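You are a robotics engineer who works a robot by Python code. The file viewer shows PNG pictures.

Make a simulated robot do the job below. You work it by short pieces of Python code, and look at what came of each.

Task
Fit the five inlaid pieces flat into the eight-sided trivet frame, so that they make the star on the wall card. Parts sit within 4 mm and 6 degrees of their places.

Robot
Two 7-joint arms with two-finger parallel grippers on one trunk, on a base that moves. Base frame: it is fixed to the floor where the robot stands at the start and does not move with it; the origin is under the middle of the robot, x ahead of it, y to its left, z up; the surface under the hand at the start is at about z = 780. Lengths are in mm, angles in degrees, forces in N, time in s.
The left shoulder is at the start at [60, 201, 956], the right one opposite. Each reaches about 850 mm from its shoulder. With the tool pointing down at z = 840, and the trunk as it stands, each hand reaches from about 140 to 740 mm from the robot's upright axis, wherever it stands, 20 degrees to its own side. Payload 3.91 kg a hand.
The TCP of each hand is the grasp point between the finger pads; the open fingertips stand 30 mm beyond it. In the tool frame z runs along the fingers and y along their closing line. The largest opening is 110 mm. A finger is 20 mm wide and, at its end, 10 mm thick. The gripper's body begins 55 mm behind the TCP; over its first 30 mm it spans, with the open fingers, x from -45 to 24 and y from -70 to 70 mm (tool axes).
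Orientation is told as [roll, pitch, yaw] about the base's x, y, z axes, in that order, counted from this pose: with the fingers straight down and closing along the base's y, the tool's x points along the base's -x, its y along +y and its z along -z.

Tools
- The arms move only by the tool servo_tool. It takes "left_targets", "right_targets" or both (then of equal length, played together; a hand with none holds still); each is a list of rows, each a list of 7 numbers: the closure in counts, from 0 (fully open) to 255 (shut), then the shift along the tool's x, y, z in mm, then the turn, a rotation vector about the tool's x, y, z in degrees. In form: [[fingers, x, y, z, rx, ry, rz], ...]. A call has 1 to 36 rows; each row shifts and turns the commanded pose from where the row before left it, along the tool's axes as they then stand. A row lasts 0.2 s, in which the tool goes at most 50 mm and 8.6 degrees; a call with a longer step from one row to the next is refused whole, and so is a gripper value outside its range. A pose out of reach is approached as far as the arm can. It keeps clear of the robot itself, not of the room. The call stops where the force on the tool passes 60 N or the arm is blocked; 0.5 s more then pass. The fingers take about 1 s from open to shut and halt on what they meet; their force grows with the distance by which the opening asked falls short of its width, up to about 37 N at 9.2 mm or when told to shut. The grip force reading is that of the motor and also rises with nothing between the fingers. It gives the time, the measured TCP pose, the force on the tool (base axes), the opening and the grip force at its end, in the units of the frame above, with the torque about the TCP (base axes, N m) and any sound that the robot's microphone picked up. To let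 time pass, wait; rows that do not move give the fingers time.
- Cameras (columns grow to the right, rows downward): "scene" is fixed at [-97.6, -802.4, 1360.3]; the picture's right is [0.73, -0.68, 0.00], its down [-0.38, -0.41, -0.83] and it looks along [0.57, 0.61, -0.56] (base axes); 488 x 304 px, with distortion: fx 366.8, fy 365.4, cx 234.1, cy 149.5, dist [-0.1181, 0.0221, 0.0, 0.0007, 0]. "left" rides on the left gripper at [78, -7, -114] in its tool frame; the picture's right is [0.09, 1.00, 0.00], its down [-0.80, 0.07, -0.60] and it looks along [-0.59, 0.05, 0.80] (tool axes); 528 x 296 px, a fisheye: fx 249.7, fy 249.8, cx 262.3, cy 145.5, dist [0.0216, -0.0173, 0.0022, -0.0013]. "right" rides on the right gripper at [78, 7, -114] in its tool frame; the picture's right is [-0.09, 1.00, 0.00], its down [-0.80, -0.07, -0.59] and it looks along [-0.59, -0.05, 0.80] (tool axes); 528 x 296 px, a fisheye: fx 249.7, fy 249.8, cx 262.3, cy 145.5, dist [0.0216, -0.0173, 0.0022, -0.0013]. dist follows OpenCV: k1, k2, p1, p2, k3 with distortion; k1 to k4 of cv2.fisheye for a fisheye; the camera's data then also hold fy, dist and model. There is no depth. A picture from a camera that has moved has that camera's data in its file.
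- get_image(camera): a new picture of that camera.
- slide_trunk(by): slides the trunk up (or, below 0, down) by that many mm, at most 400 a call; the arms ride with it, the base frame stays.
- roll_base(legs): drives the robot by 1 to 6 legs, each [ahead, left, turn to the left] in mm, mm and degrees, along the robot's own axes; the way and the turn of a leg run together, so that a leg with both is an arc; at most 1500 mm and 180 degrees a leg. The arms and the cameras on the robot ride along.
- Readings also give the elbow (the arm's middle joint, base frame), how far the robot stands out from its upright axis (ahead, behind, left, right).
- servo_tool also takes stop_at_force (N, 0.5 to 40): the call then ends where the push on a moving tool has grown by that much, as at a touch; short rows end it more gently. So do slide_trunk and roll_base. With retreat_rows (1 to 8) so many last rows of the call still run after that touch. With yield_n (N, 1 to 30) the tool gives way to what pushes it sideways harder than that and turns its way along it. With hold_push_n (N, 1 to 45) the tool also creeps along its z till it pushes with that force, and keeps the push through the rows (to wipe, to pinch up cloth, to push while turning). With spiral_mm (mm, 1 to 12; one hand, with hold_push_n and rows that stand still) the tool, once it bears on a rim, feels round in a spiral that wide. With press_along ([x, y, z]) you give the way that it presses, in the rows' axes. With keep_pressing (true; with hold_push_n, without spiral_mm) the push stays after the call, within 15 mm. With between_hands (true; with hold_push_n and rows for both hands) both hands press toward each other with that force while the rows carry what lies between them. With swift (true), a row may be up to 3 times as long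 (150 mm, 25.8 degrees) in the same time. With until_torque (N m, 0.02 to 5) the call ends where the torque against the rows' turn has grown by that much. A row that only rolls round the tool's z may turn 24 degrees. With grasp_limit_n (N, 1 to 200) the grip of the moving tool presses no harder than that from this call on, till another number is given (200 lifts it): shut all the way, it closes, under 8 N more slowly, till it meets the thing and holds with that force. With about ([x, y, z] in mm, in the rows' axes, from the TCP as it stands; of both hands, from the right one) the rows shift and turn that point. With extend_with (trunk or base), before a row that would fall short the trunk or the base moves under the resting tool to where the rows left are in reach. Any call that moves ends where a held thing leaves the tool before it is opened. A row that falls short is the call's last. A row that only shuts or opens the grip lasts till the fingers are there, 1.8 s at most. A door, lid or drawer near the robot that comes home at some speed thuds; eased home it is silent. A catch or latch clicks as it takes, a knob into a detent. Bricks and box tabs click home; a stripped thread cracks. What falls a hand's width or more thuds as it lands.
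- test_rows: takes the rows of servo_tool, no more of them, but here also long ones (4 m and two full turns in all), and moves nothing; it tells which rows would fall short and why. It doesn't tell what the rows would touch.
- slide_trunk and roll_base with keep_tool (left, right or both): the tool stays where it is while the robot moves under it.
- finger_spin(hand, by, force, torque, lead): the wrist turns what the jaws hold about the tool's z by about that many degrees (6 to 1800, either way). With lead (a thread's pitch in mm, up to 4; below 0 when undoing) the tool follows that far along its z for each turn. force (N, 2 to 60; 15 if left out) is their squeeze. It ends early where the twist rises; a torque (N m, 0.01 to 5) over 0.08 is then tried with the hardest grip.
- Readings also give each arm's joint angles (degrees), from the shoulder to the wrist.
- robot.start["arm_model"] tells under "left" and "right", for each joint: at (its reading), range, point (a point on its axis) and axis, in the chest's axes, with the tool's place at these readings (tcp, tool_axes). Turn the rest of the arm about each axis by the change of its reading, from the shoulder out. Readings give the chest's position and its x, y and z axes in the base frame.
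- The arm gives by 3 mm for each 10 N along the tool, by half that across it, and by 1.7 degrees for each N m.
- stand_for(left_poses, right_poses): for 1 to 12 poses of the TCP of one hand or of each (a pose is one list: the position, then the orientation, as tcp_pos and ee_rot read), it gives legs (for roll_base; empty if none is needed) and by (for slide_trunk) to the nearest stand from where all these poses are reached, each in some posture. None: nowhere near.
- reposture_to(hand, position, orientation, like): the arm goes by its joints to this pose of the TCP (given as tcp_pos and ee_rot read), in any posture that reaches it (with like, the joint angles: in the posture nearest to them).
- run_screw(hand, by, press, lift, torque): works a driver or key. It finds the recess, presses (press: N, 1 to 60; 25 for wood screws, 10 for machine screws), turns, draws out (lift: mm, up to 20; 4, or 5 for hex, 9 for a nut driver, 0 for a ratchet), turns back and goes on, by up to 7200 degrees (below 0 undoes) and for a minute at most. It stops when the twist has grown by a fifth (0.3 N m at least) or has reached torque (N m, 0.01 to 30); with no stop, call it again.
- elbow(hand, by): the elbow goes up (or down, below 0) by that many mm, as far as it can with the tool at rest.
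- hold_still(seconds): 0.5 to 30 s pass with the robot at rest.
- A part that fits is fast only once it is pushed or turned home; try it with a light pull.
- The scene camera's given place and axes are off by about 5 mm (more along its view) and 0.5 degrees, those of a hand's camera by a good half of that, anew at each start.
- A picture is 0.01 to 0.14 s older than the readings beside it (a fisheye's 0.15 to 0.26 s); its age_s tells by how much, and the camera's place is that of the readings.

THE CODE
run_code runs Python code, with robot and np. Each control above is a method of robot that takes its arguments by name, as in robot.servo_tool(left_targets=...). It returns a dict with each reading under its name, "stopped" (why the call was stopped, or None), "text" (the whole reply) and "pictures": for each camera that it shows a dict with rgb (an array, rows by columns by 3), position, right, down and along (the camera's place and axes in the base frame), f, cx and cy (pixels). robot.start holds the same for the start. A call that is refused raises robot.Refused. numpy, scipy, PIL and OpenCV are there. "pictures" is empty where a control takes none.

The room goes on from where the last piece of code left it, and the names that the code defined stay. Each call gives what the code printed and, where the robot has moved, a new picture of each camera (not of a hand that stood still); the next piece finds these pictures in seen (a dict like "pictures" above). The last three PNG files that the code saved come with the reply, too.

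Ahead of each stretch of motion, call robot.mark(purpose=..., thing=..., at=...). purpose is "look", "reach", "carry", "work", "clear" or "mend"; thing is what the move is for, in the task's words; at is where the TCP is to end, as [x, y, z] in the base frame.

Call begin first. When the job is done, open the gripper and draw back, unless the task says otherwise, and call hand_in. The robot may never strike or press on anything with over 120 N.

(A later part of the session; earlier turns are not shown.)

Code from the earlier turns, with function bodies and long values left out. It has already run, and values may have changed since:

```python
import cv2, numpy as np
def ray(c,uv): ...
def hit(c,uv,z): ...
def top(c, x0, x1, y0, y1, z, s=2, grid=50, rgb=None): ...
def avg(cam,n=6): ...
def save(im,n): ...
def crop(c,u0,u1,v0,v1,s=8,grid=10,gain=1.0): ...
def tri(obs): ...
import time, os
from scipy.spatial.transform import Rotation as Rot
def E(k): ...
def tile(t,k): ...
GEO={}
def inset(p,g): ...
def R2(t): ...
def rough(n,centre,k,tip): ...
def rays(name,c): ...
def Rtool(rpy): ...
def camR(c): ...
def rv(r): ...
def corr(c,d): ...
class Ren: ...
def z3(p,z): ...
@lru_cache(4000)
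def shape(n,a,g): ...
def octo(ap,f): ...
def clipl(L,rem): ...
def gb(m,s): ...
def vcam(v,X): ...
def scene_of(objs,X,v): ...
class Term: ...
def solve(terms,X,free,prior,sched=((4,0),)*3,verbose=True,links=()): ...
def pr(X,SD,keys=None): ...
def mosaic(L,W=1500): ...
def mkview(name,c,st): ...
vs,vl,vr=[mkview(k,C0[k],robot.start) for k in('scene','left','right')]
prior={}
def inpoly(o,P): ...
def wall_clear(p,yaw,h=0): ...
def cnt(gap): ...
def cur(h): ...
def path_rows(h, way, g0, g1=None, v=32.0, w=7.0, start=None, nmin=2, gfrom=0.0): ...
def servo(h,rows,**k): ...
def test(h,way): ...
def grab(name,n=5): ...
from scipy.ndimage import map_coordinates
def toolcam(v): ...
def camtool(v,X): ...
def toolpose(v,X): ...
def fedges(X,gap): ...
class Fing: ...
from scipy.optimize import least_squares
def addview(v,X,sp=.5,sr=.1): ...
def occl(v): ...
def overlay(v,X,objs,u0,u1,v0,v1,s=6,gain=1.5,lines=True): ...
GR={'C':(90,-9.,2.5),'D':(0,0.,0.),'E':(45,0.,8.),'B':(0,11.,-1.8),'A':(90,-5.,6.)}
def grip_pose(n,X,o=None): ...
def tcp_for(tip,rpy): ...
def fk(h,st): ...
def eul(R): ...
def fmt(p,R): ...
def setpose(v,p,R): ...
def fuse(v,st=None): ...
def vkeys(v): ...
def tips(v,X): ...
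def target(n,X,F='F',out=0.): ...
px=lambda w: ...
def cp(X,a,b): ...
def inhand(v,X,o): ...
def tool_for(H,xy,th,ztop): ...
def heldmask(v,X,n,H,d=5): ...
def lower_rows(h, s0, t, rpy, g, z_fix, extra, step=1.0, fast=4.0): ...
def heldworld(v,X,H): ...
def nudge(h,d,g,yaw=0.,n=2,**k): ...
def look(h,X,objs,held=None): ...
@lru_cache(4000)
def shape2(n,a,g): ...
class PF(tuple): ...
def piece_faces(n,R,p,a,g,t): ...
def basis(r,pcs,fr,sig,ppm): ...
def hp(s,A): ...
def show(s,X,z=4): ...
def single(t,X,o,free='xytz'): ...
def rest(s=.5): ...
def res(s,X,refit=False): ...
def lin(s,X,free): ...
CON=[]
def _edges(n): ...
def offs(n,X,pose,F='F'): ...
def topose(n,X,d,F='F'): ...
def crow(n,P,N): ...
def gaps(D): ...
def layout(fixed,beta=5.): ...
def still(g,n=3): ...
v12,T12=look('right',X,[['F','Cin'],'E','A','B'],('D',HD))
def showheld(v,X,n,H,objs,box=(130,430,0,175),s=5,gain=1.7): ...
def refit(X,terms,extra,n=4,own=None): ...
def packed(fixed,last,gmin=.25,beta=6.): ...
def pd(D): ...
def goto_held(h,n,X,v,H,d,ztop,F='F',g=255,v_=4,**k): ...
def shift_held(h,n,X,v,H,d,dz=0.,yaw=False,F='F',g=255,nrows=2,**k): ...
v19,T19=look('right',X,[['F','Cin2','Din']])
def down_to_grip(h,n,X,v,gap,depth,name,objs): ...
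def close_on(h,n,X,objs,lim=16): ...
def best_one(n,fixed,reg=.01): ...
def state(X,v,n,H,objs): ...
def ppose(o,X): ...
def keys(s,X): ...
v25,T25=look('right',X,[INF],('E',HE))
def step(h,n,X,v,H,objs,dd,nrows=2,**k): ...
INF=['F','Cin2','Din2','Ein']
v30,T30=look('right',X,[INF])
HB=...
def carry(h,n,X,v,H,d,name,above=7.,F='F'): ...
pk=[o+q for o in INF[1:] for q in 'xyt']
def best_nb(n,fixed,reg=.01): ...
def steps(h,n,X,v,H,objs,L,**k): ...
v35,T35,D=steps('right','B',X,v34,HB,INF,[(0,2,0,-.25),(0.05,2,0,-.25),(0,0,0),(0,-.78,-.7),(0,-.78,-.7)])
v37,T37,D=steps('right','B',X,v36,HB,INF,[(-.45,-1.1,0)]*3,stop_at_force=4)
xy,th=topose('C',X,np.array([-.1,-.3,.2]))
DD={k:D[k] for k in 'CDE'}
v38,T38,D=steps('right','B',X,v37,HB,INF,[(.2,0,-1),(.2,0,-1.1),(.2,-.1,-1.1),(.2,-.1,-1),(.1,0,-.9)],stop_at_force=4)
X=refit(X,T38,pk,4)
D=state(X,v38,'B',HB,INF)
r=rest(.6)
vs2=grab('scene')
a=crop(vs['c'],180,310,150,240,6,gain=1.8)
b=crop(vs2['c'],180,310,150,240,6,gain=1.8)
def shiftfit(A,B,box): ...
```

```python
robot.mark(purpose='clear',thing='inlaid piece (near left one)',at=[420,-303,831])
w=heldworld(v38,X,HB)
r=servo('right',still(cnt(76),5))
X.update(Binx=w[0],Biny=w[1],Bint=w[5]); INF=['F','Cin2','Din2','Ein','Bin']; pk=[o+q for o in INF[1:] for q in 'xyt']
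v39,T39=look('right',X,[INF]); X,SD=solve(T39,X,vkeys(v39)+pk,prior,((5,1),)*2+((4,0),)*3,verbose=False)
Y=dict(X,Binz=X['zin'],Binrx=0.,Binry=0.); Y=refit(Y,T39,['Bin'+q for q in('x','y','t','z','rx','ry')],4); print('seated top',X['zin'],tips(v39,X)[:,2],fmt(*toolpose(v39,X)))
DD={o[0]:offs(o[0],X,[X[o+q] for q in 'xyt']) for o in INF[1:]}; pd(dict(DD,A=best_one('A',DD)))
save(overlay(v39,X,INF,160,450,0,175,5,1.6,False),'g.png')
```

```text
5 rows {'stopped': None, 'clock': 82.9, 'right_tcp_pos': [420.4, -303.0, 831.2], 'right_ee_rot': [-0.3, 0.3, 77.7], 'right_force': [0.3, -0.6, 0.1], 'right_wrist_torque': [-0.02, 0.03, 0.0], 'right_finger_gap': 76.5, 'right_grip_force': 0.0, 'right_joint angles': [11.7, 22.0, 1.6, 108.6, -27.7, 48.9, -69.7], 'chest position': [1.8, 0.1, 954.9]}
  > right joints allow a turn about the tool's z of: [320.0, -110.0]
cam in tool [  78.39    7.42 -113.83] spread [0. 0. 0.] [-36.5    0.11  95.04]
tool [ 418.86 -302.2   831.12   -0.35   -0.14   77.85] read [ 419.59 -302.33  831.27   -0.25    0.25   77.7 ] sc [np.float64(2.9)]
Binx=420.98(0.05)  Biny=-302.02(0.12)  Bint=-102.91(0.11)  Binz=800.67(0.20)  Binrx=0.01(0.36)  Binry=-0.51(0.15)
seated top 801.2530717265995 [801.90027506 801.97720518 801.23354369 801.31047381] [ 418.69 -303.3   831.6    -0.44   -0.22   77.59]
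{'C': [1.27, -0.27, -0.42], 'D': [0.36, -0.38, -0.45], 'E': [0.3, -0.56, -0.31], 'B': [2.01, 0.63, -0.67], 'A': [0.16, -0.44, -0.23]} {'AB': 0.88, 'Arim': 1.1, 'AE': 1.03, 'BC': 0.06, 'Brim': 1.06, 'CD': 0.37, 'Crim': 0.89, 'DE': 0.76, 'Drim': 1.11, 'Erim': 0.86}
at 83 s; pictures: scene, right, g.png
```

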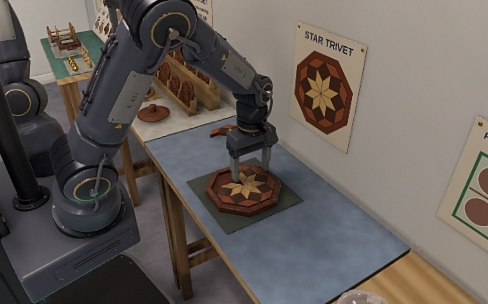

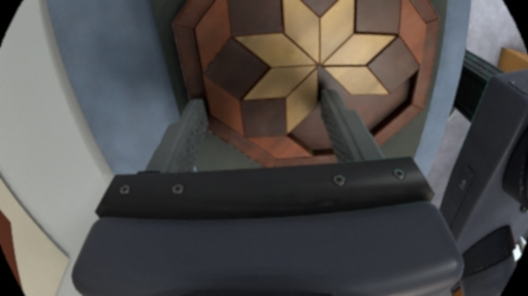

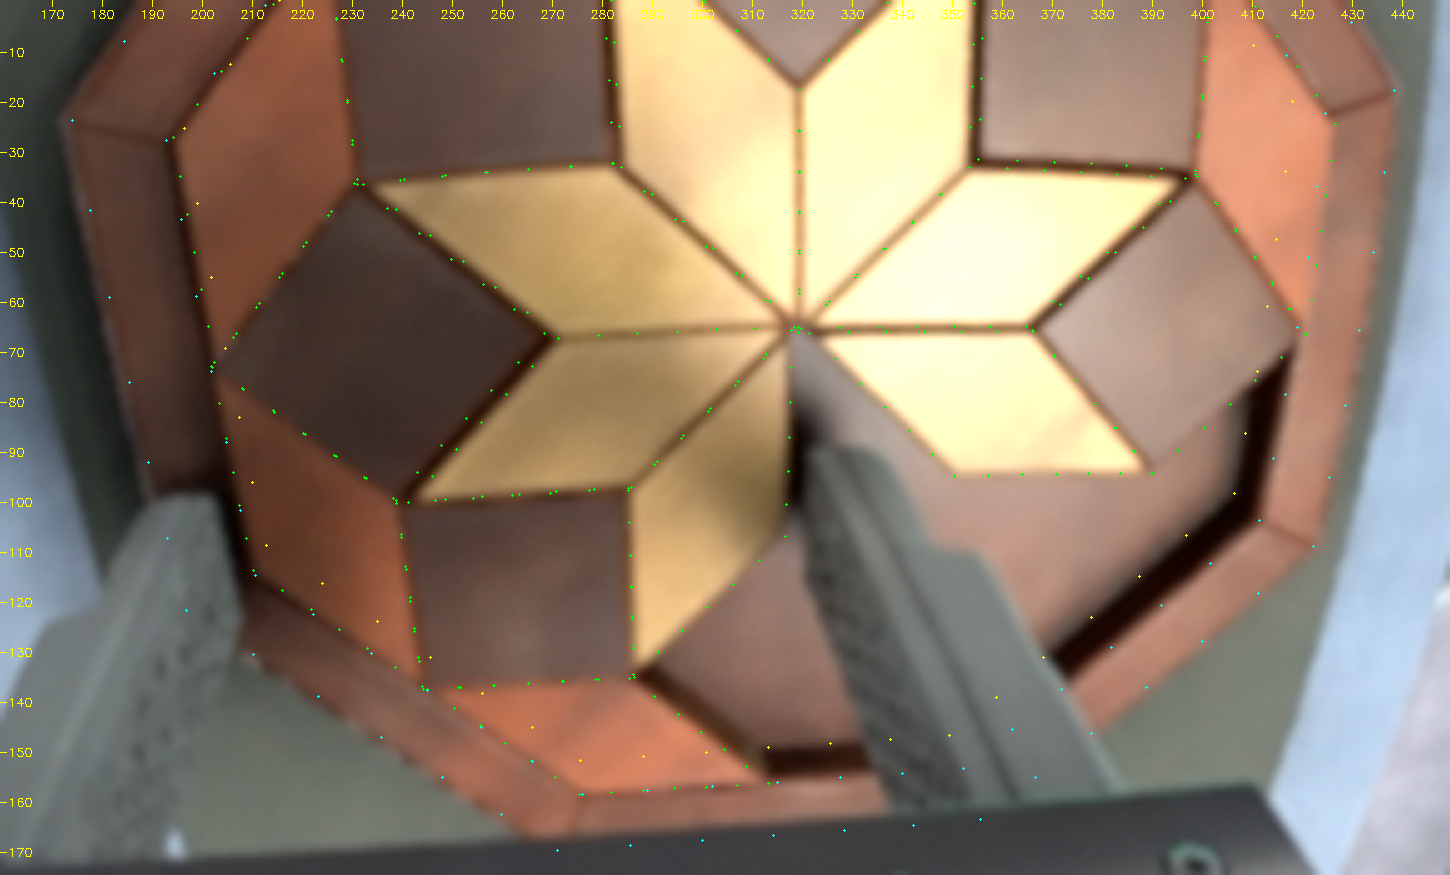

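```python
basis_old=basis
def basis(r,pcs,fr,sig,ppm):
    B,_=basis_old(r,pcs,fr,sig,ppm)
    if fr is None: return B,0
    f,ai,ao,zr,zf,zm=fr; nt=sum(len(P[0]) for P in pcs); O=octo(ao,f); O2=octo(ao-1.2,f); L=[]
    for k in range(8):
        j=(k+1)%8; L.append(r.face(z3(np.array([O2[k],O[k],O[j],O2[j]]),zr),False))
    I=octo(ai,f); mit=0
    for k in range(8):
        d=(O[k]-I[k]); d/=np.linalg.norm(d); nn=np.array([-d[1],d[0]])*.3
        mit=mit+r.face(z3(np.array([I[k]-nn,O[k]-nn,O[k]+nn,I[k]+nn]),zr),False)
    return np.concatenate([B,gb(np.stack(L+[mit],-1),sig)],-1),0
Y=dict(X)
for nm,n,d in(('Cina','C',[-1.39,1.24,.36]),('Dina','D',[.29,.5,-.11]),('Cinb','C',[-2,.9,.3]),('Dinb','D',[-.7,.25,-.65]),('Einb','E',[-.17,-.37,-.2])):
    xy,th=topose(n,X,np.array(d)); Y.update({nm+'x':xy[0],nm+'y':xy[1],nm+'t':th})
Pa=['F','Cina','Dina']; Pb=['F','Cinb','Dinb','Einb']
TC=[Term(v19,Pa),Term(v25,Pa),Term(v30,Pb),Term(v35,Pb),Term(v39,INF),Term(v12,['F','Cin'])]
t0=time.time()
Y=refit(Y,TC,[o+q for o in Pa[1:]+Pb[1:]+INF[1:]+['Cin'] for q in 'xyt']+['zr','ai','ao','zf'],4); print(time.time()-t0,[round(t.sc,2) for t in TC])
for P in(Pa,Pb,INF): pd({o[0]:offs(o[0],Y,[Y[o+q] for q in 'xyt']) for o in P[1:]})
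for t_ in TC: print((fmt(*toolpose(t_.v,Y))-fmt(*toolcam(t_.v))).round(2))
save(overlay(v39,Y,INF,160,450,0,175,5,1.6,False),'g.png')
```

```text
Cinax=411.84(0.06)  Cinay=-343.24(0.07)  Cinat=-102.01(0.06)  Dinax=370.50(0.07)  Dinay=-355.09(0.06)  Dinat=-102.47(0.06)  Cinbx=411.73(0.07)  Cinby=-343.40(0.11)  Cinbt=-102.06(0.08)  Dinbx=370.38(0.07)  Dinby=-354.91(0.10)  Dinbt=-103.06(0.06)  Einbx=333.15(0.06)  Einby=-332.72(0.11)  Einbt=-102.56(0.06)  Cin2x=409.58(0.09)  Cin2y=-346.42(0.10)  Cin2t=-102.86(0.08)  Din2x=369.36(0.09)  Din2y=-355.83(0.10)  Din2t=-102.91(0.07)  Einx=332.70(0.08)  Einy=-333.12(0.11)  Eint=-102.76(0.08)  Binx=420.87(0.07)  Biny=-303.10(0.10)  Bint=-103.09(0.09)  Cinx=409.32(0.10)  Ciny=-343.07(0.12)  Cint=-102.24(0.09)  zr=796.01(0.18)  ai=74.06(0.10)  ao=86.22(0.11)  zf=787.03(0.21)
232.40096807479858 [np.float64(2.54), np.float64(2.47), np.float64(2.57), np.float64(2.62), np.float64(2.66), np.float64(2.53)]
{'C': [-1.64, 1.36, 0.33], 'D': [-0.0, 0.64, -0.13]} {'CD': 1.72, 'Crim': 0.28, 'Drim': 1.2}
{'C': [-1.46, 1.28, 0.28], 'D': [-0.15, 0.49, -0.72], 'E': [0.34, -0.1, -0.22]} {'CD': 1.64, 'Crim': 0.36, 'DE': 0.1, 'Drim': 1.15, 'Erim': 1.2}
{'C': [1.95, -0.17, -0.52], 'D': [0.96, -0.31, -0.57], 'E': [0.84, -0.46, -0.42], 'B': [2.71, 0.78, -0.75]} {'BC': 0.07, 'Brim': 0.91, 'CD': 0.37, 'Crim': 0.31, 'DE': 0.75, 'Drim': 0.45, 'Erim': 0.47}
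[ 1.15  1.4  -0.64 -0.17 -0.01  0.06]
[ 1.22 -1.49  0.15  0.3   0.3  -0.03]
[ 1.58 -1.36 -0.23  0.07 -0.01 -0.13]
[-0.06 -1.23  0.1  -0.04 -0.02  0.01]
[-0.87 -1.63  0.23 -0.18 -0.45 -0.21]
[ 0.07  0.93 -0.41  0.07 -0.15 -0.13]
at 83 s; pictures: g.png
```

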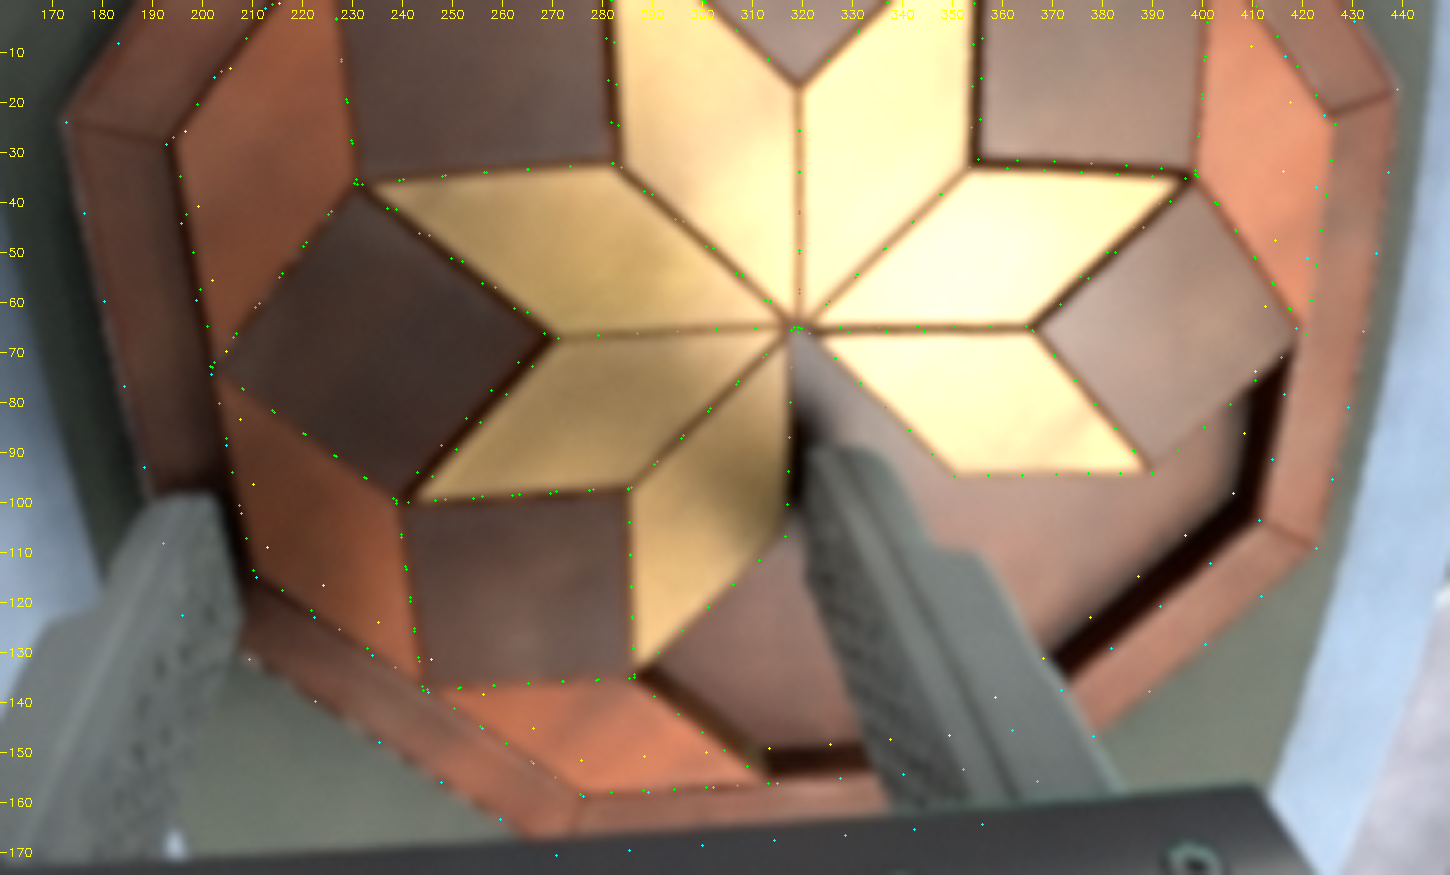

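```python
X=Y; XC=X; GRIM=1.45
DD={o[0]:offs(o[0],X,[X[o+q] for q in 'xyt']) for o in INF[1:]}; dA=best_one('A',DD); pd(dict(DD,A=dA))
ZP=X['zt']+X['t']; s0=toolpose(v39,X); e0=eul(s0[1])
for g in((90,-6.,6.),(0,23.,-10.5),(135,21.,-.1)):
    GR['A']=g; p,yaw=grip_pose('A',X); print(g,p,yaw,'wall',wall_clear(p,yaw),'place yaw',yaw+target('A',X)[1]-X['At'])
    c_,th_=target('A',X); yp=yaw+th_-X['At']; pp=c_+R2(th_+g[0])@g[1:]
    test('right',[((*p,850),(0,0,yaw)),((*p,815),(0,0,yaw)),((*pp,850),(0,0,yp)),((*pp,832),(0,0,yp))])
for a,m,P,N in CON:
    if 'A' in(a,m): print(a,m,P.round(0),round(np.degrees(np.arctan2(N[1],N[0]))),end=' | ')
```

```text
{'C': [1.95, -0.17, -0.52], 'D': [0.96, -0.31, -0.57], 'E': [0.84, -0.46, -0.42], 'B': [2.71, 0.78, -0.75], 'A': [0.74, -0.25, -0.3]} {'AB': 0.84, 'Arim': 1.0, 'AE': 1.01, 'BC': 0.07, 'Brim': 0.66, 'CD': 0.37, 'Crim': 0.06, 'DE': 0.75, 'Drim': 0.2, 'Erim': 0.22}
(90, -6.0, 6.0) [535.42439005 -78.90620171] -52.91589892696655 wall 34.94271891123958 place yaw -12.339030698445043
right every row is in reach
(0, 23.0, -10.5) [509.57616299 -92.80293362] 37.08410107303345 wall 54.53454324346376 place yaw 77.66096930155494
right every row is in reach
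(135, 21.0, -0.1) [555.04192729 -90.30178371] -7.915898926966548 wall 42.856613818360756 place yaw 32.66096930155494
right every row is in reach
A B [-52.  21.] 135 | A B [-72.   1.] 135 | A None [-72.  -1.] -180 | A None [-72. -29.] -180 | A None [-72. -31.] -135 | A None [-52. -51.] -135 | A None [-51. -52.] -135 | A None [-31. -72.] -135 | A None [-29. -72.] -90 | A None [ -1. -72.] -90 | A E [ -1. -72.] 45 | A E [-21. -52.] 45 | A E [-21. -50.] 0 | A E [-21. -22.] 0 | A E [-21. -21.] -45 | A E [-1. -1.] -45 | A B [-1.  0.] 90 | A B [-29.   0.] 90 | A B [-31.   1.] 45 | A B [-51.  21.] 45 |
at 83 s; pictures: scene
```

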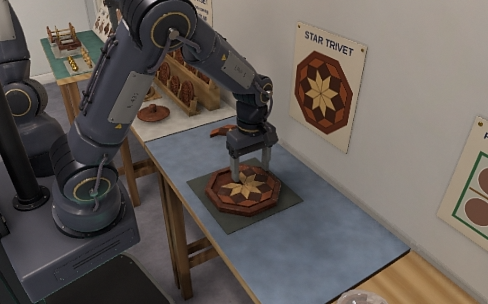

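```python
GR['A']=(0,25.,-10.5); p,yaw=grip_pose('A',X); rpy=np.array([0,0,yaw]); t=tcp_for([*p,ZP+16],rpy); print(t,rpy); dx=t-s0[0]
robot.mark(purpose='reach',thing='inlaid piece (last one, far left)',at=t.tolist())
way=[(s0[0]+[0,0,16],e0),(np.r_[(s0[0]+dx*.15)[:2],860],e0+(rpy-e0)*.2),(np.r_[(s0[0]+dx*.93)[:2],858],e0+(rpy-e0)*.95),(t+[0,0,10],rpy),(t,rpy)]
r=servo('right',path_rows('right',way,cnt(76),cnt(87),v=26,start=s0,gfrom=.2)+still(cnt(87),3))
v40,T40=look('right',X,['A']); X=refit(X,T40,['Ax','Ay','At']); print(tips(v40,X)[:,2]-ZP,fmt(*toolpose(v40,X)))
save(overlay(v40,X,['A'],130,400,0,175,5,1.5,False),'g.png')
```

```text
[507.98066043 -94.00890691 835.58485036] [ 0.          0.         37.08410107]
16 rows {'stopped': None, 'clock': 86.2, 'right_tcp_pos': [506.6, -93.1, 835.1], 'right_ee_rot': [0.0, 0.3, 37.2], 'right_force': [0.8, -0.8, 0.0], 'right_wrist_torque': [-0.01, 0.0, -0.01], 'right_finger_gap': 86.7, 'right_grip_force': 0.1, 'right_joint angles': [-17.0, 43.0, -0.8, 88.2, -22.5, 57.0, -7.1], 'chest position': [2.1, 0.6, 954.9]}
  > right joints allow a turn about the tool's z of: [240.0, -190.0]
cam in tool [  78.13    6.51 -112.49] spread [0. 0. 0.] [-36.44   0.06  95.  ]
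tool [505.7  -92.09 833.99   0.18   0.15  37.26] read [506.5  -92.46 834.38   0.01   0.3   37.21] sc [np.float64(2.3)]
Ax=535.30(1.01)  Ay=-87.23(1.07)  At=-142.96(0.22)
[14.36433578 14.32932453 14.60622722 14.57121598] [506.64 -92.01 834.05   0.14   0.1   37.21]
at 86 s; pictures: scene, right, g.png
```

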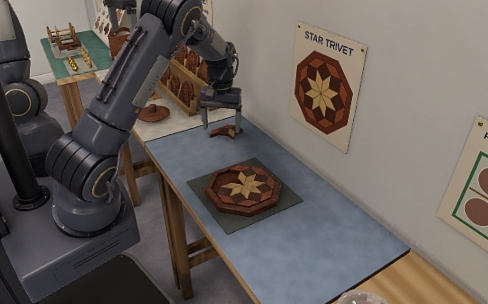

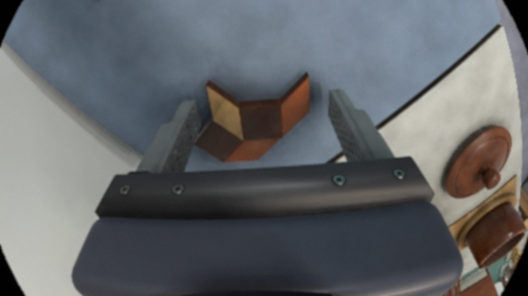

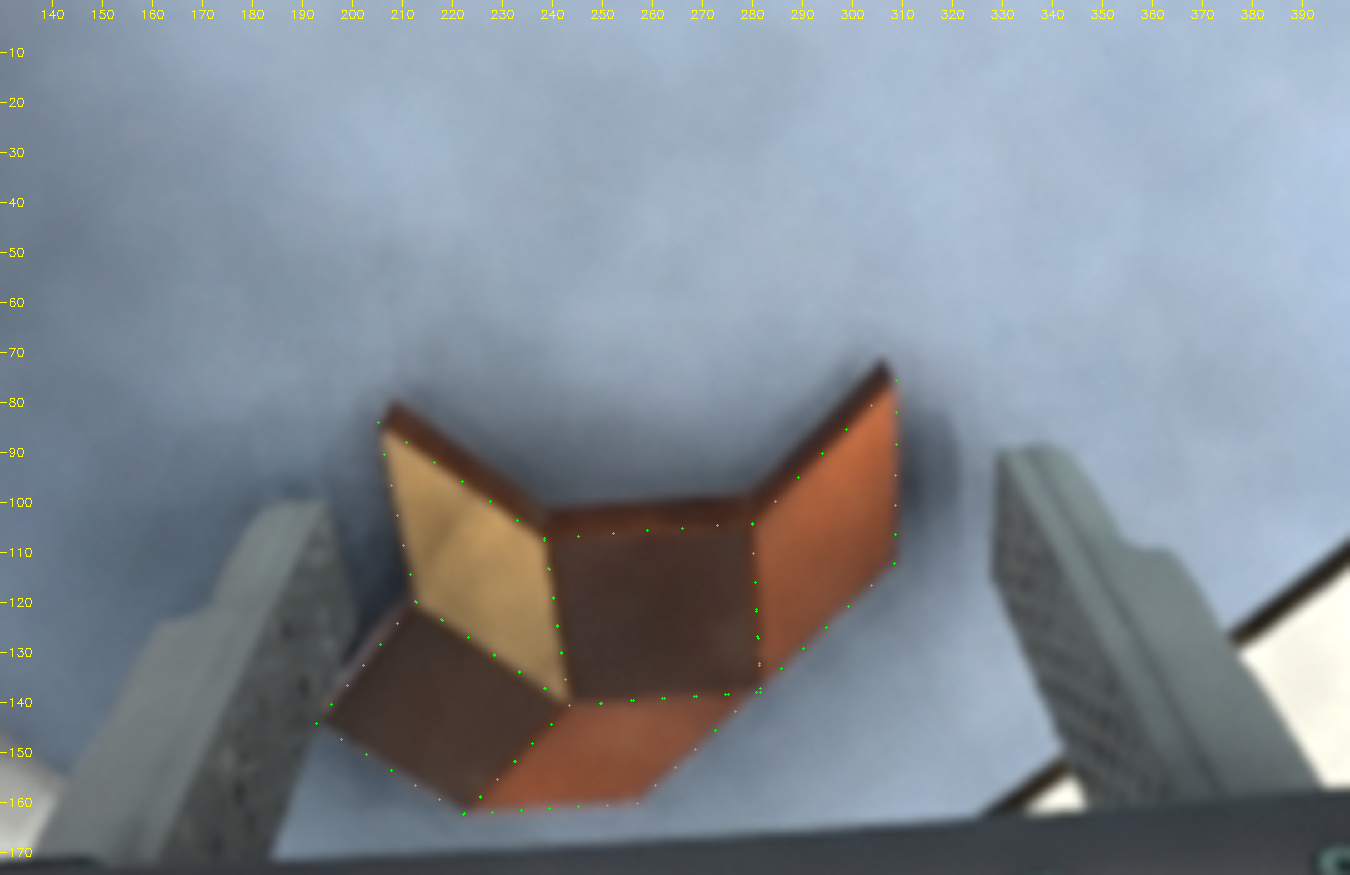

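```python
v41,T41=down_to_grip('right','A',X,v40,87,3.7,'inlaid piece (last one, far left)',['A'])
dep=-(tips(v41,X)[:,2]-ZP).mean()
if 3.0<dep<4.8:
    v42,T42,HA=close_on('right','A',X,[],lim=22); save(overlay(v42,X,['Ag'],130,400,0,175,5,1.5,False),'g.png')
```

```text
[509.02233883 -93.90684039 815.88485036] [ 0.          0.         37.03619452] [  2.38  -1.9  -18.17]
8 rows {'stopped': None, 'clock': 87.9, 'right_tcp_pos': [512.3, -93.2, 816.0], 'right_ee_rot': [0.0, 0.3, 37.3], 'right_force': [-0.3, 0.6, 0.6], 'right_wrist_torque': [0.01, -0.01, 0.0], 'right_finger_gap': 86.7, 'right_grip_force': 0.1, 'right_joint angles': [-16.1, 45.2, -1.2, 88.0, -23.0, 54.7, -7.3], 'chest position': [2.2, 0.6, 954.9]}
  > right joints allow a turn about the tool's z of: [240.0, -190.0]
cam in tool [  79.21    5.71 -111.79] spread [0. 0. 0.] [-36.53   0.07  95.09]
tool [511.04 -93.57 814.2    0.29   0.23  37.23] read [511.85 -93.75 815.11  -0.01   0.26  37.25] sc [np.float64(2.5)]
tips [-5.59690773 -5.67575206 -5.10125405 -5.18009838] in hand [-23.25146119  -9.75775893  24.46970383]
at 88 s; pictures: scene, right
```

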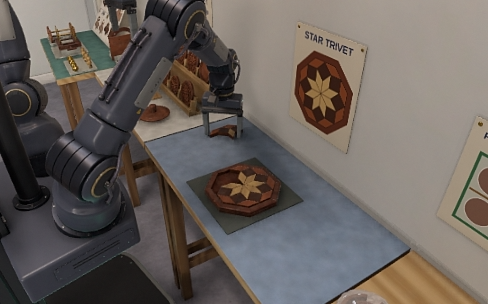

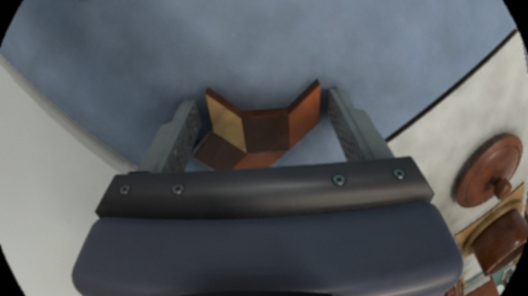

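```python
R=toolpose(v41,X)[1]
r=servo('right',[[cnt(87),.8,0,-.5,0,0,0]]*2+still(cnt(87),1))
v42,T42,HA=close_on('right','A',X,[],lim=22); save(overlay(v42,X,['Ag'],130,400,0,175,5,1.5,False),'g.png')
```

```text
3 rows {'stopped': None, 'clock': 88.6, 'right_tcp_pos': [509.8, -95.2, 817.0], 'right_ee_rot': [0.0, 0.3, 37.3], 'right_force': [0.0, 0.1, 0.0], 'right_wrist_torque': [0.0, 0.01, 0.0], 'right_finger_gap': 86.7, 'right_grip_force': 0.1, 'right_joint angles': [-16.2, 44.9, -1.2, 88.3, -23.0, 54.8, -7.3], 'chest position': [2.2, 0.6, 954.9]}
  > right joints allow a turn about the tool's z of: [240.0, -190.0]
2 rows {'stopped': None, 'clock': 90.0, 'right_tcp_pos': [509.3, -95.9, 816.2], 'right_ee_rot': [-0.3, 0.5, 37.3], 'right_force': [-0.3, -0.1, -0.7], 'right_wrist_torque': [-0.01, 0.01, 0.01], 'right_finger_gap': 70.5, 'right_grip_force': 20.2, 'right_joint angles': [-16.5, 44.8, -1.4, 88.6, -23.3, 54.7, -6.9], 'chest position': [2.2, 0.6, 954.9]}
  > right joints allow a turn about the tool's z of: [240.0, -190.0]
cam in tool [  78.26    7.87 -112.06] spread [0. 0. 0.] [-36.52  -0.13  95.1 ]
[-25.6411334  -10.92537017  26.18533268] [179.69978509  -0.41238858  -0.19840858] tips [-3.40425903 -3.54784283 -3.82805988 -3.97164368] [508.82 -94.84 815.9   -0.3    0.41  37.27]
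at 90 s; pictures: scene, right, g.png
```

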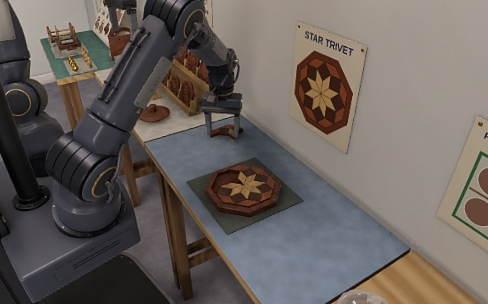

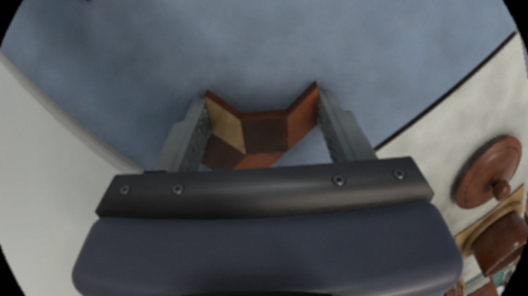

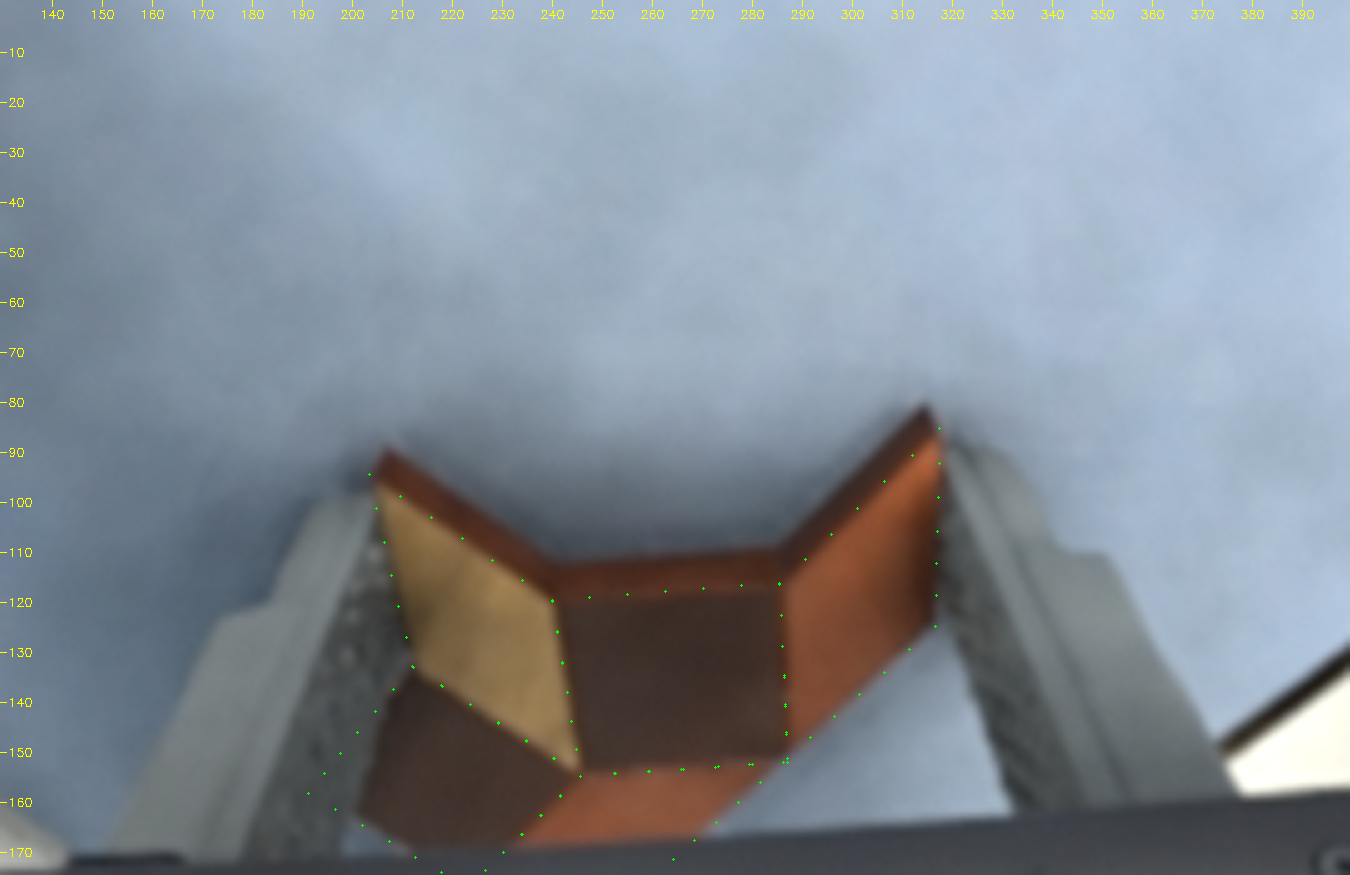

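```python
yi=-(GEO['A']['com'][1]+(1+2**.5)/2)*30; print(yi)
HA0=HA; HA=(np.array([HA[0][0],(yi*2+HA[0][1])/3,HA[0][2]]),Rot.from_euler('xyz',[179.85,-.35,-.05],degrees=True).as_matrix())
r=carry('right','A',X,v42,HA,dA,'inlaid piece (last one, far left)',above=6.)
v43,T43=look('right',X,[INF],('A',HA)); D=state(X,v43,'A',HA,INF)
save(showheld(v43,X,'A',HA,INF,(90,370,0,175),5),'g.png')
```

```text
-10.606636622000714
[ 344.77736222 -297.75762101  843.7667258 ] [-0.15030818  0.34986777 77.31362364]
19 rows {'stopped': None, 'clock': 93.9, 'right_tcp_pos': [345.7, -297.5, 845.4], 'right_ee_rot': [0.1, 0.1, 77.2], 'right_force': [0.3, 0.2, 0.3], 'right_wrist_torque': [-0.02, -0.02, -0.02], 'right_finger_gap': 70.5, 'right_grip_force': 19.9, 'right_joint angles': [10.0, 10.1, -1.7, 122.4, -27.2, 46.7, -70.2], 'chest position': [1.6, 0.1, 954.9]}
  > right joints allow a turn about the tool's z of: [250.0, -100.0]
cam in tool [  80.35    6.8  -111.95] spread [0. 0. 0.] [-36.44  -0.01  95.03]
tool [ 343.85 -299.49  844.49    0.1    -0.2    77.06] read [ 344.81 -298.15  844.62    0.08    0.12   77.21] sc [np.float64(2.4)]
[ 360.01 -276.8   818.37   -0.25    0.55 -102.9 ]
{'C': [1.95, -0.17, -0.52], 'D': [0.96, -0.31, -0.57], 'E': [0.84, -0.46, -0.42], 'B': [2.71, 0.78, -0.75], 'A': [2.43, -0.78, -0.56]} {'AB': 1.87, 'Arim': 0.28, 'AE': -0.71, 'BC': 0.07, 'Brim': 0.66, 'CD': 0.37, 'Crim': 0.06, 'DE': 0.75, 'Drim': 0.2, 'Erim': 0.22}
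at 94 s; pictures: scene, right, g.png
```

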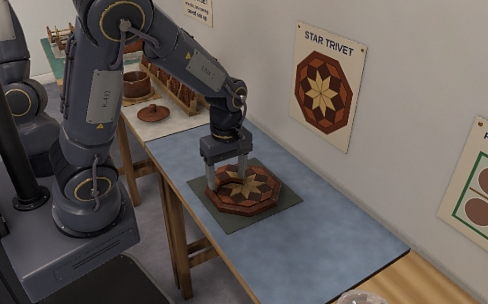

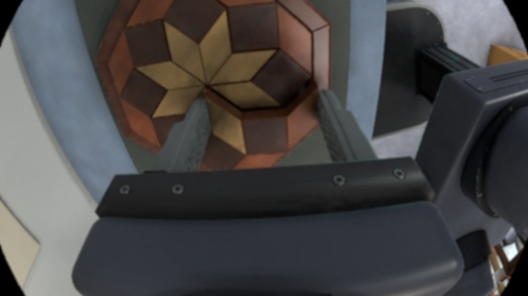

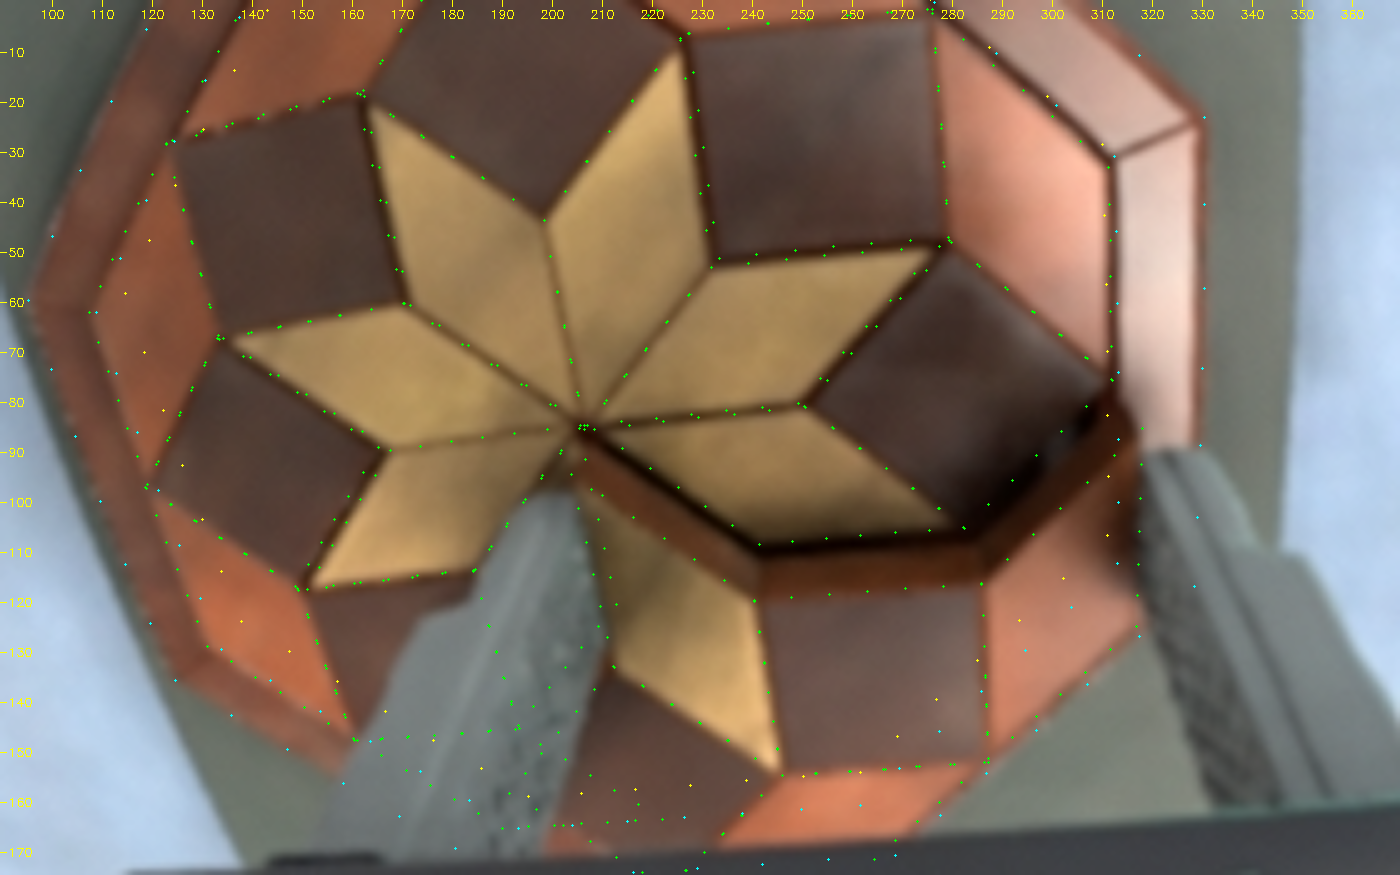

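```python
X=refit(X,T43+[Term(v39,INF)],pk,3); D=state(X,v43,'A',HA,INF); DD={k:D[k] for k in 'BCDE'}; dA=best_one('A',DD); pd(dict(DD,A=dA))
w=heldworld(v43,X,HA); xy,th=topose('A',X,dA); dd=xy-w[:2]; print(dd,th-w[5],w[2]-X['t']-X['zin'])
```

```text
Cin2x=409.73(0.07)  Cin2y=-346.32(0.06)  Cin2t=-102.74(0.06)  Din2x=369.53(0.06)  Din2y=-355.82(0.05)  Din2t=-102.75(0.05)  Einx=332.71(0.05)  Einy=-333.20(0.05)  Eint=-102.62(0.06)  Binx=420.83(0.05)  Biny=-303.02(0.07)  Bint=-102.93(0.07)
[ 359.94 -276.84  818.47   -0.28    0.47 -102.77]
{'C': [1.82, -0.04, -0.41], 'D': [0.92, -0.15, -0.41], 'E': [0.91, -0.42, -0.28], 'B': [2.64, 0.73, -0.6], 'A': [2.48, -0.84, -0.43]} {'AB': 1.88, 'Arim': 0.31, 'AE': -0.69, 'BC': 0.1, 'Brim': 0.71, 'CD': 0.37, 'Crim': 0.09, 'DE': 0.75, 'Drim': 0.32, 'Erim': 0.3}
{'B': [2.64, 0.73, -0.6], 'C': [1.82, -0.04, -0.41], 'D': [0.92, -0.15, -0.41], 'E': [0.91, -0.42, -0.28], 'A': [0.81, -0.32, -0.2]} {'AB': 0.83, 'Arim': 0.99, 'AE': 1.0, 'BC': 0.1, 'Brim': 0.71, 'CD': 0.37, 'Crim': 0.09, 'DE': 0.75, 'Drim': 0.32, 'Erim': 0.3}
[0.86451302 1.52693727] 0.23368063819077634 7.016497882447425
at 94 s; pictures: none, as the robot has not moved
```

```python
robot.mark(purpose='carry',thing='inlaid piece (last one, far left)',at=[346,-296.5,839.7])
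v44,T44,D=steps('right','A',X,v43,HA,INF,[(.5,.85,-.4,.12),(.45,.85,-.6,.11),(0,0,-1.3),(0,0,-1.3),(0,0,-1.1)],stop_at_force=3)
```

```text
8 rows {'stopped': None, 'clock': 95.7, 'right_tcp_pos': [345.1, -297.5, 839.4], 'right_ee_rot': [0.1, 0.1, 77.2], 'right_force': [-0.3, -0.1, -0.2], 'right_wrist_torque': [-0.01, 0.03, -0.02], 'right_finger_gap': 70.5, 'right_grip_force': 20.1, 'right_joint angles': [10.0, 11.0, -1.8, 122.5, -27.5, 45.7, -69.7], 'chest position': [1.6, 0.1, 954.9]}
  > right joints allow a turn about the tool's z of: [330.0, -110.0]
cam in tool [  78.74    6.45 -113.75] spread [0. 0. 0.] [-36.43   0.11  95.04]
tool [ 345.24 -298.35  839.85    0.25   -0.09   77.18] read [ 345.11 -297.2   839.58    0.11    0.09   77.19] sc [np.float64(2.6)]
[ 361.28 -275.66  813.66   -0.4     0.44 -102.77]
{'C': [1.82, -0.04, -0.41], 'D': [0.92, -0.15, -0.41], 'E': [0.91, -0.42, -0.28], 'B': [2.64, 0.73, -0.6], 'A': [1.04, 0.22, -0.43]} {'AB': 0.72, 'Arim': 1.37, 'AE': 0.81, 'BC': 0.1, 'Brim': 0.71, 'CD': 0.37, 'Crim': 0.09, 'DE': 0.75, 'Drim': 0.32, 'Erim': 0.3}
asked [ 0.95  1.7  -4.7   0.23] moved [ 1.34  1.18 -4.81 -0.12 -0.03  0.  ] dq [ 0.   0.9 -0.1  0.1 -0.3 -1.   0.5] tips z [809.7 809.7 810.  810. ]
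at 96 s; pictures: scene, right
```

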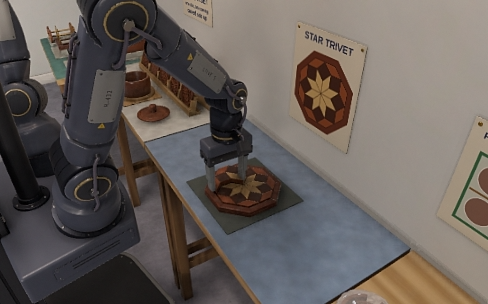

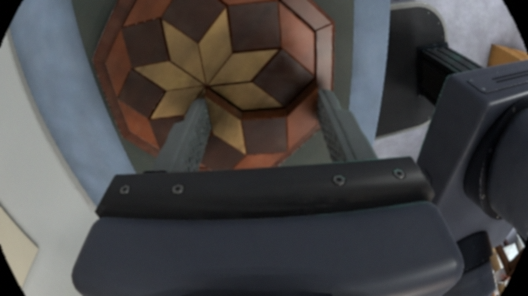

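```python
robot.mark(purpose='carry',thing='inlaid piece (last one, far left)',at=[345,-297.5,833])
v45,T45,D=steps('right','A',X,v44,HA,INF,[(-.1,.1,-.9),(-.05,.05,-.9)]+[(0,0,-.95)]*5,stop_at_force=3)
save(showheld(v45,X,'A',HA,INF,(90,370,0,175),5),'g.png')
```

```text
10 rows {'stopped': None, 'clock': 97.9, 'right_tcp_pos': [344.8, -296.3, 833.1], 'right_ee_rot': [0.1, 0.1, 77.2], 'right_force': [1.9, -1.0, 0.0], 'right_wrist_torque': [-0.05, -0.03, 0.01], 'right_finger_gap': 70.5, 'right_grip_force': 20.0, 'right_joint angles': [10.1, 11.9, -2.1, 123.1, -28.2, 44.2, -69.0], 'chest position': [1.7, 0.1, 954.9]}
  > right joints allow a turn about the tool's z of: [330.0, -110.0]
cam in tool [  78.6     5.87 -112.25] spread [0. 0. 0.] [-36.49  -0.03  95.  ]
tool [ 344.51 -297.69  832.88    0.19   -0.03   77.21] read [ 344.97 -296.21  832.55    0.04    0.09   77.18] sc [np.float64(2.6)]
[ 360.55 -275.03  806.67   -0.34    0.38 -102.74]
{'C': [1.82, -0.04, -0.41], 'D': [0.92, -0.15, -0.41], 'E': [0.91, -0.42, -0.28], 'B': [2.64, 0.73, -0.6], 'A': [0.59, -0.63, -0.4]} {'AB': 0.98, 'Arim': 0.54, 'AE': 0.82, 'BC': 0.1, 'Brim': 0.71, 'CD': 0.37, 'Crim': 0.09, 'DE': 0.75, 'Drim': 0.32, 'Erim': 0.3}
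asked [-0.15  0.15 -6.55  0.  ] moved [-0.73  0.63 -6.99  0.06 -0.06  0.03] dq [ 0.1  0.9 -0.3  0.6 -0.7 -1.5  0.7] tips z [802.7 802.8 803.  803. ]
at 98 s; pictures: scene, right, g.png
```

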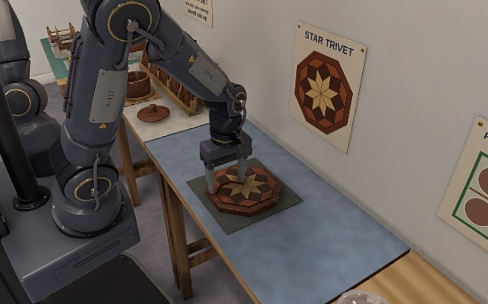

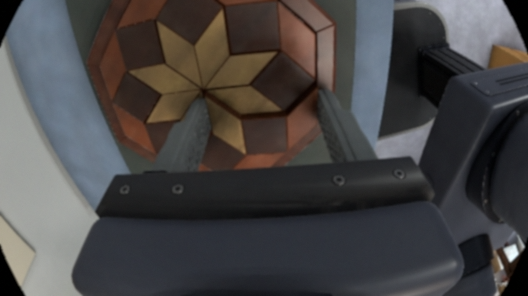

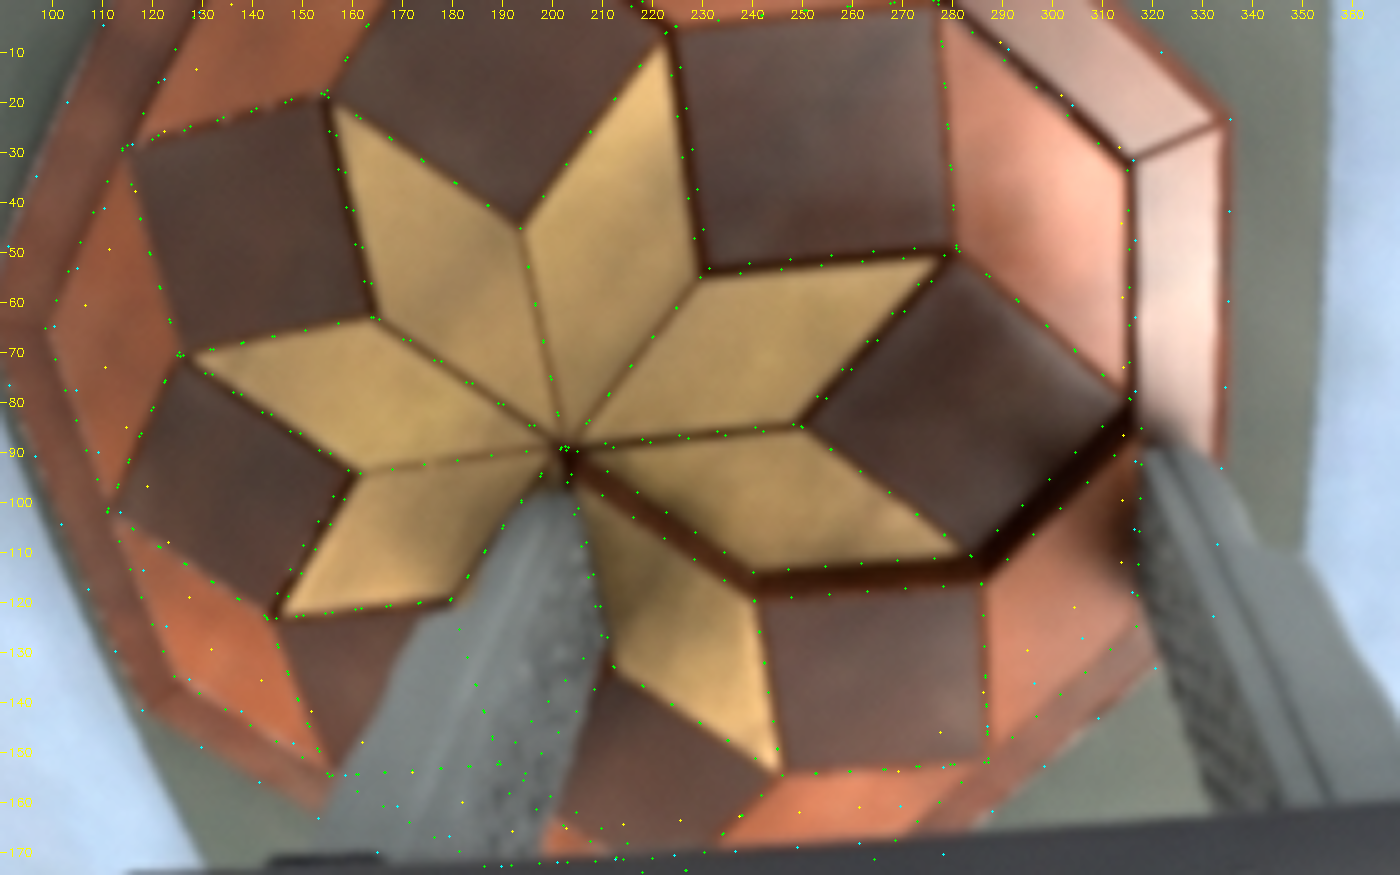

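```python
robot.mark(purpose='clear',thing='inlaid piece (last one, far left)',at=[345.3,-296.6,833])
R=toolpose(v45,X)[1]; w=heldworld(v45,X,HA)
r=servo('right',[[255,*(R.T@[.4,-.2,0]),0,0,0]]+still(cnt(77),5))
X.update(Ainx=w[0],Ainy=w[1],Aint=w[5]); INF=['F','Cin2','Din2','Ein','Bin','Ain']; pk=[o+q for o in INF[1:] for q in 'xyt']
v46,T46=look('right',X,[INF]); X,SD=solve(T46,X,vkeys(v46)+pk,prior,((4,0),)*3,verbose=False)
Y=dict(X,Ainz=X['zin'],Ainrx=0.,Ainry=0.); Y=refit(Y,T46,['Ain'+q for q in('x','y','t','z','rx','ry')],4); print('seated top',X['zin'],tips(v46,X)[:,2])
DD={o[0]:offs(o[0],X,[X[o+q] for q in 'xyt']) for o in INF[1:]}; pd(DD)
save(overlay(v46,X,INF,90,370,0,175,5,1.7,False),'g.png'); save(crop(grab('scene')['c'],195,290,155,222,12,gain=1.8),'s.png')
```

```text
6 rows {'stopped': None, 'clock': 99.6, 'right_tcp_pos': [344.6, -296.7, 832.9], 'right_ee_rot': [0.0, 0.1, 77.7], 'right_force': [-0.8, 0.8, 1.0], 'right_wrist_torque': [0.02, -0.06, 0.03], 'right_finger_gap': 77.5, 'right_grip_force': 0.0, 'right_joint angles': [10.3, 11.9, -2.1, 123.1, -28.2, 44.1, -69.8], 'chest position': [1.6, 0.2, 954.9]}
  > right joints allow a turn about the tool's z of: [330.0, -110.0]
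cam in tool [  78.98    6.46 -111.86] spread [0. 0. 0.] [-36.48   0.05  95.02]
tool [ 344.61 -298.85  833.18    0.01   -0.68   77.6 ] read [ 344.51 -296.81  832.2    -0.01    0.09   77.71] sc [np.float64(2.5)]
Ainx=360.03(0.04)  Ainy=-275.84(0.10)  Aint=-102.58(0.12)  Ainz=801.23(0.16)  Ainrx=1.02(0.32)  Ainry=-1.03(0.24)
seated top 801.2530717265995 [802.78978904 802.72928914 803.20189352 803.14139362]
{'C': [1.57, 0.14, -0.3], 'D': [0.71, 0.22, -0.32], 'E': [0.75, -0.29, 0.06], 'B': [2.63, -0.35, 0.26], 'A': [1.46, -0.92, -0.11]} {'AB': 0.31, 'Arim': 0.46, 'AE': -0.05, 'BC': -0.21, 'Brim': 1.68, 'CD': 0.34, 'Crim': 0.17, 'DE': 0.81, 'Drim': 0.58, 'Erim': 0.7}
at 100 s; pictures: scene, right, g.png, s.png
```

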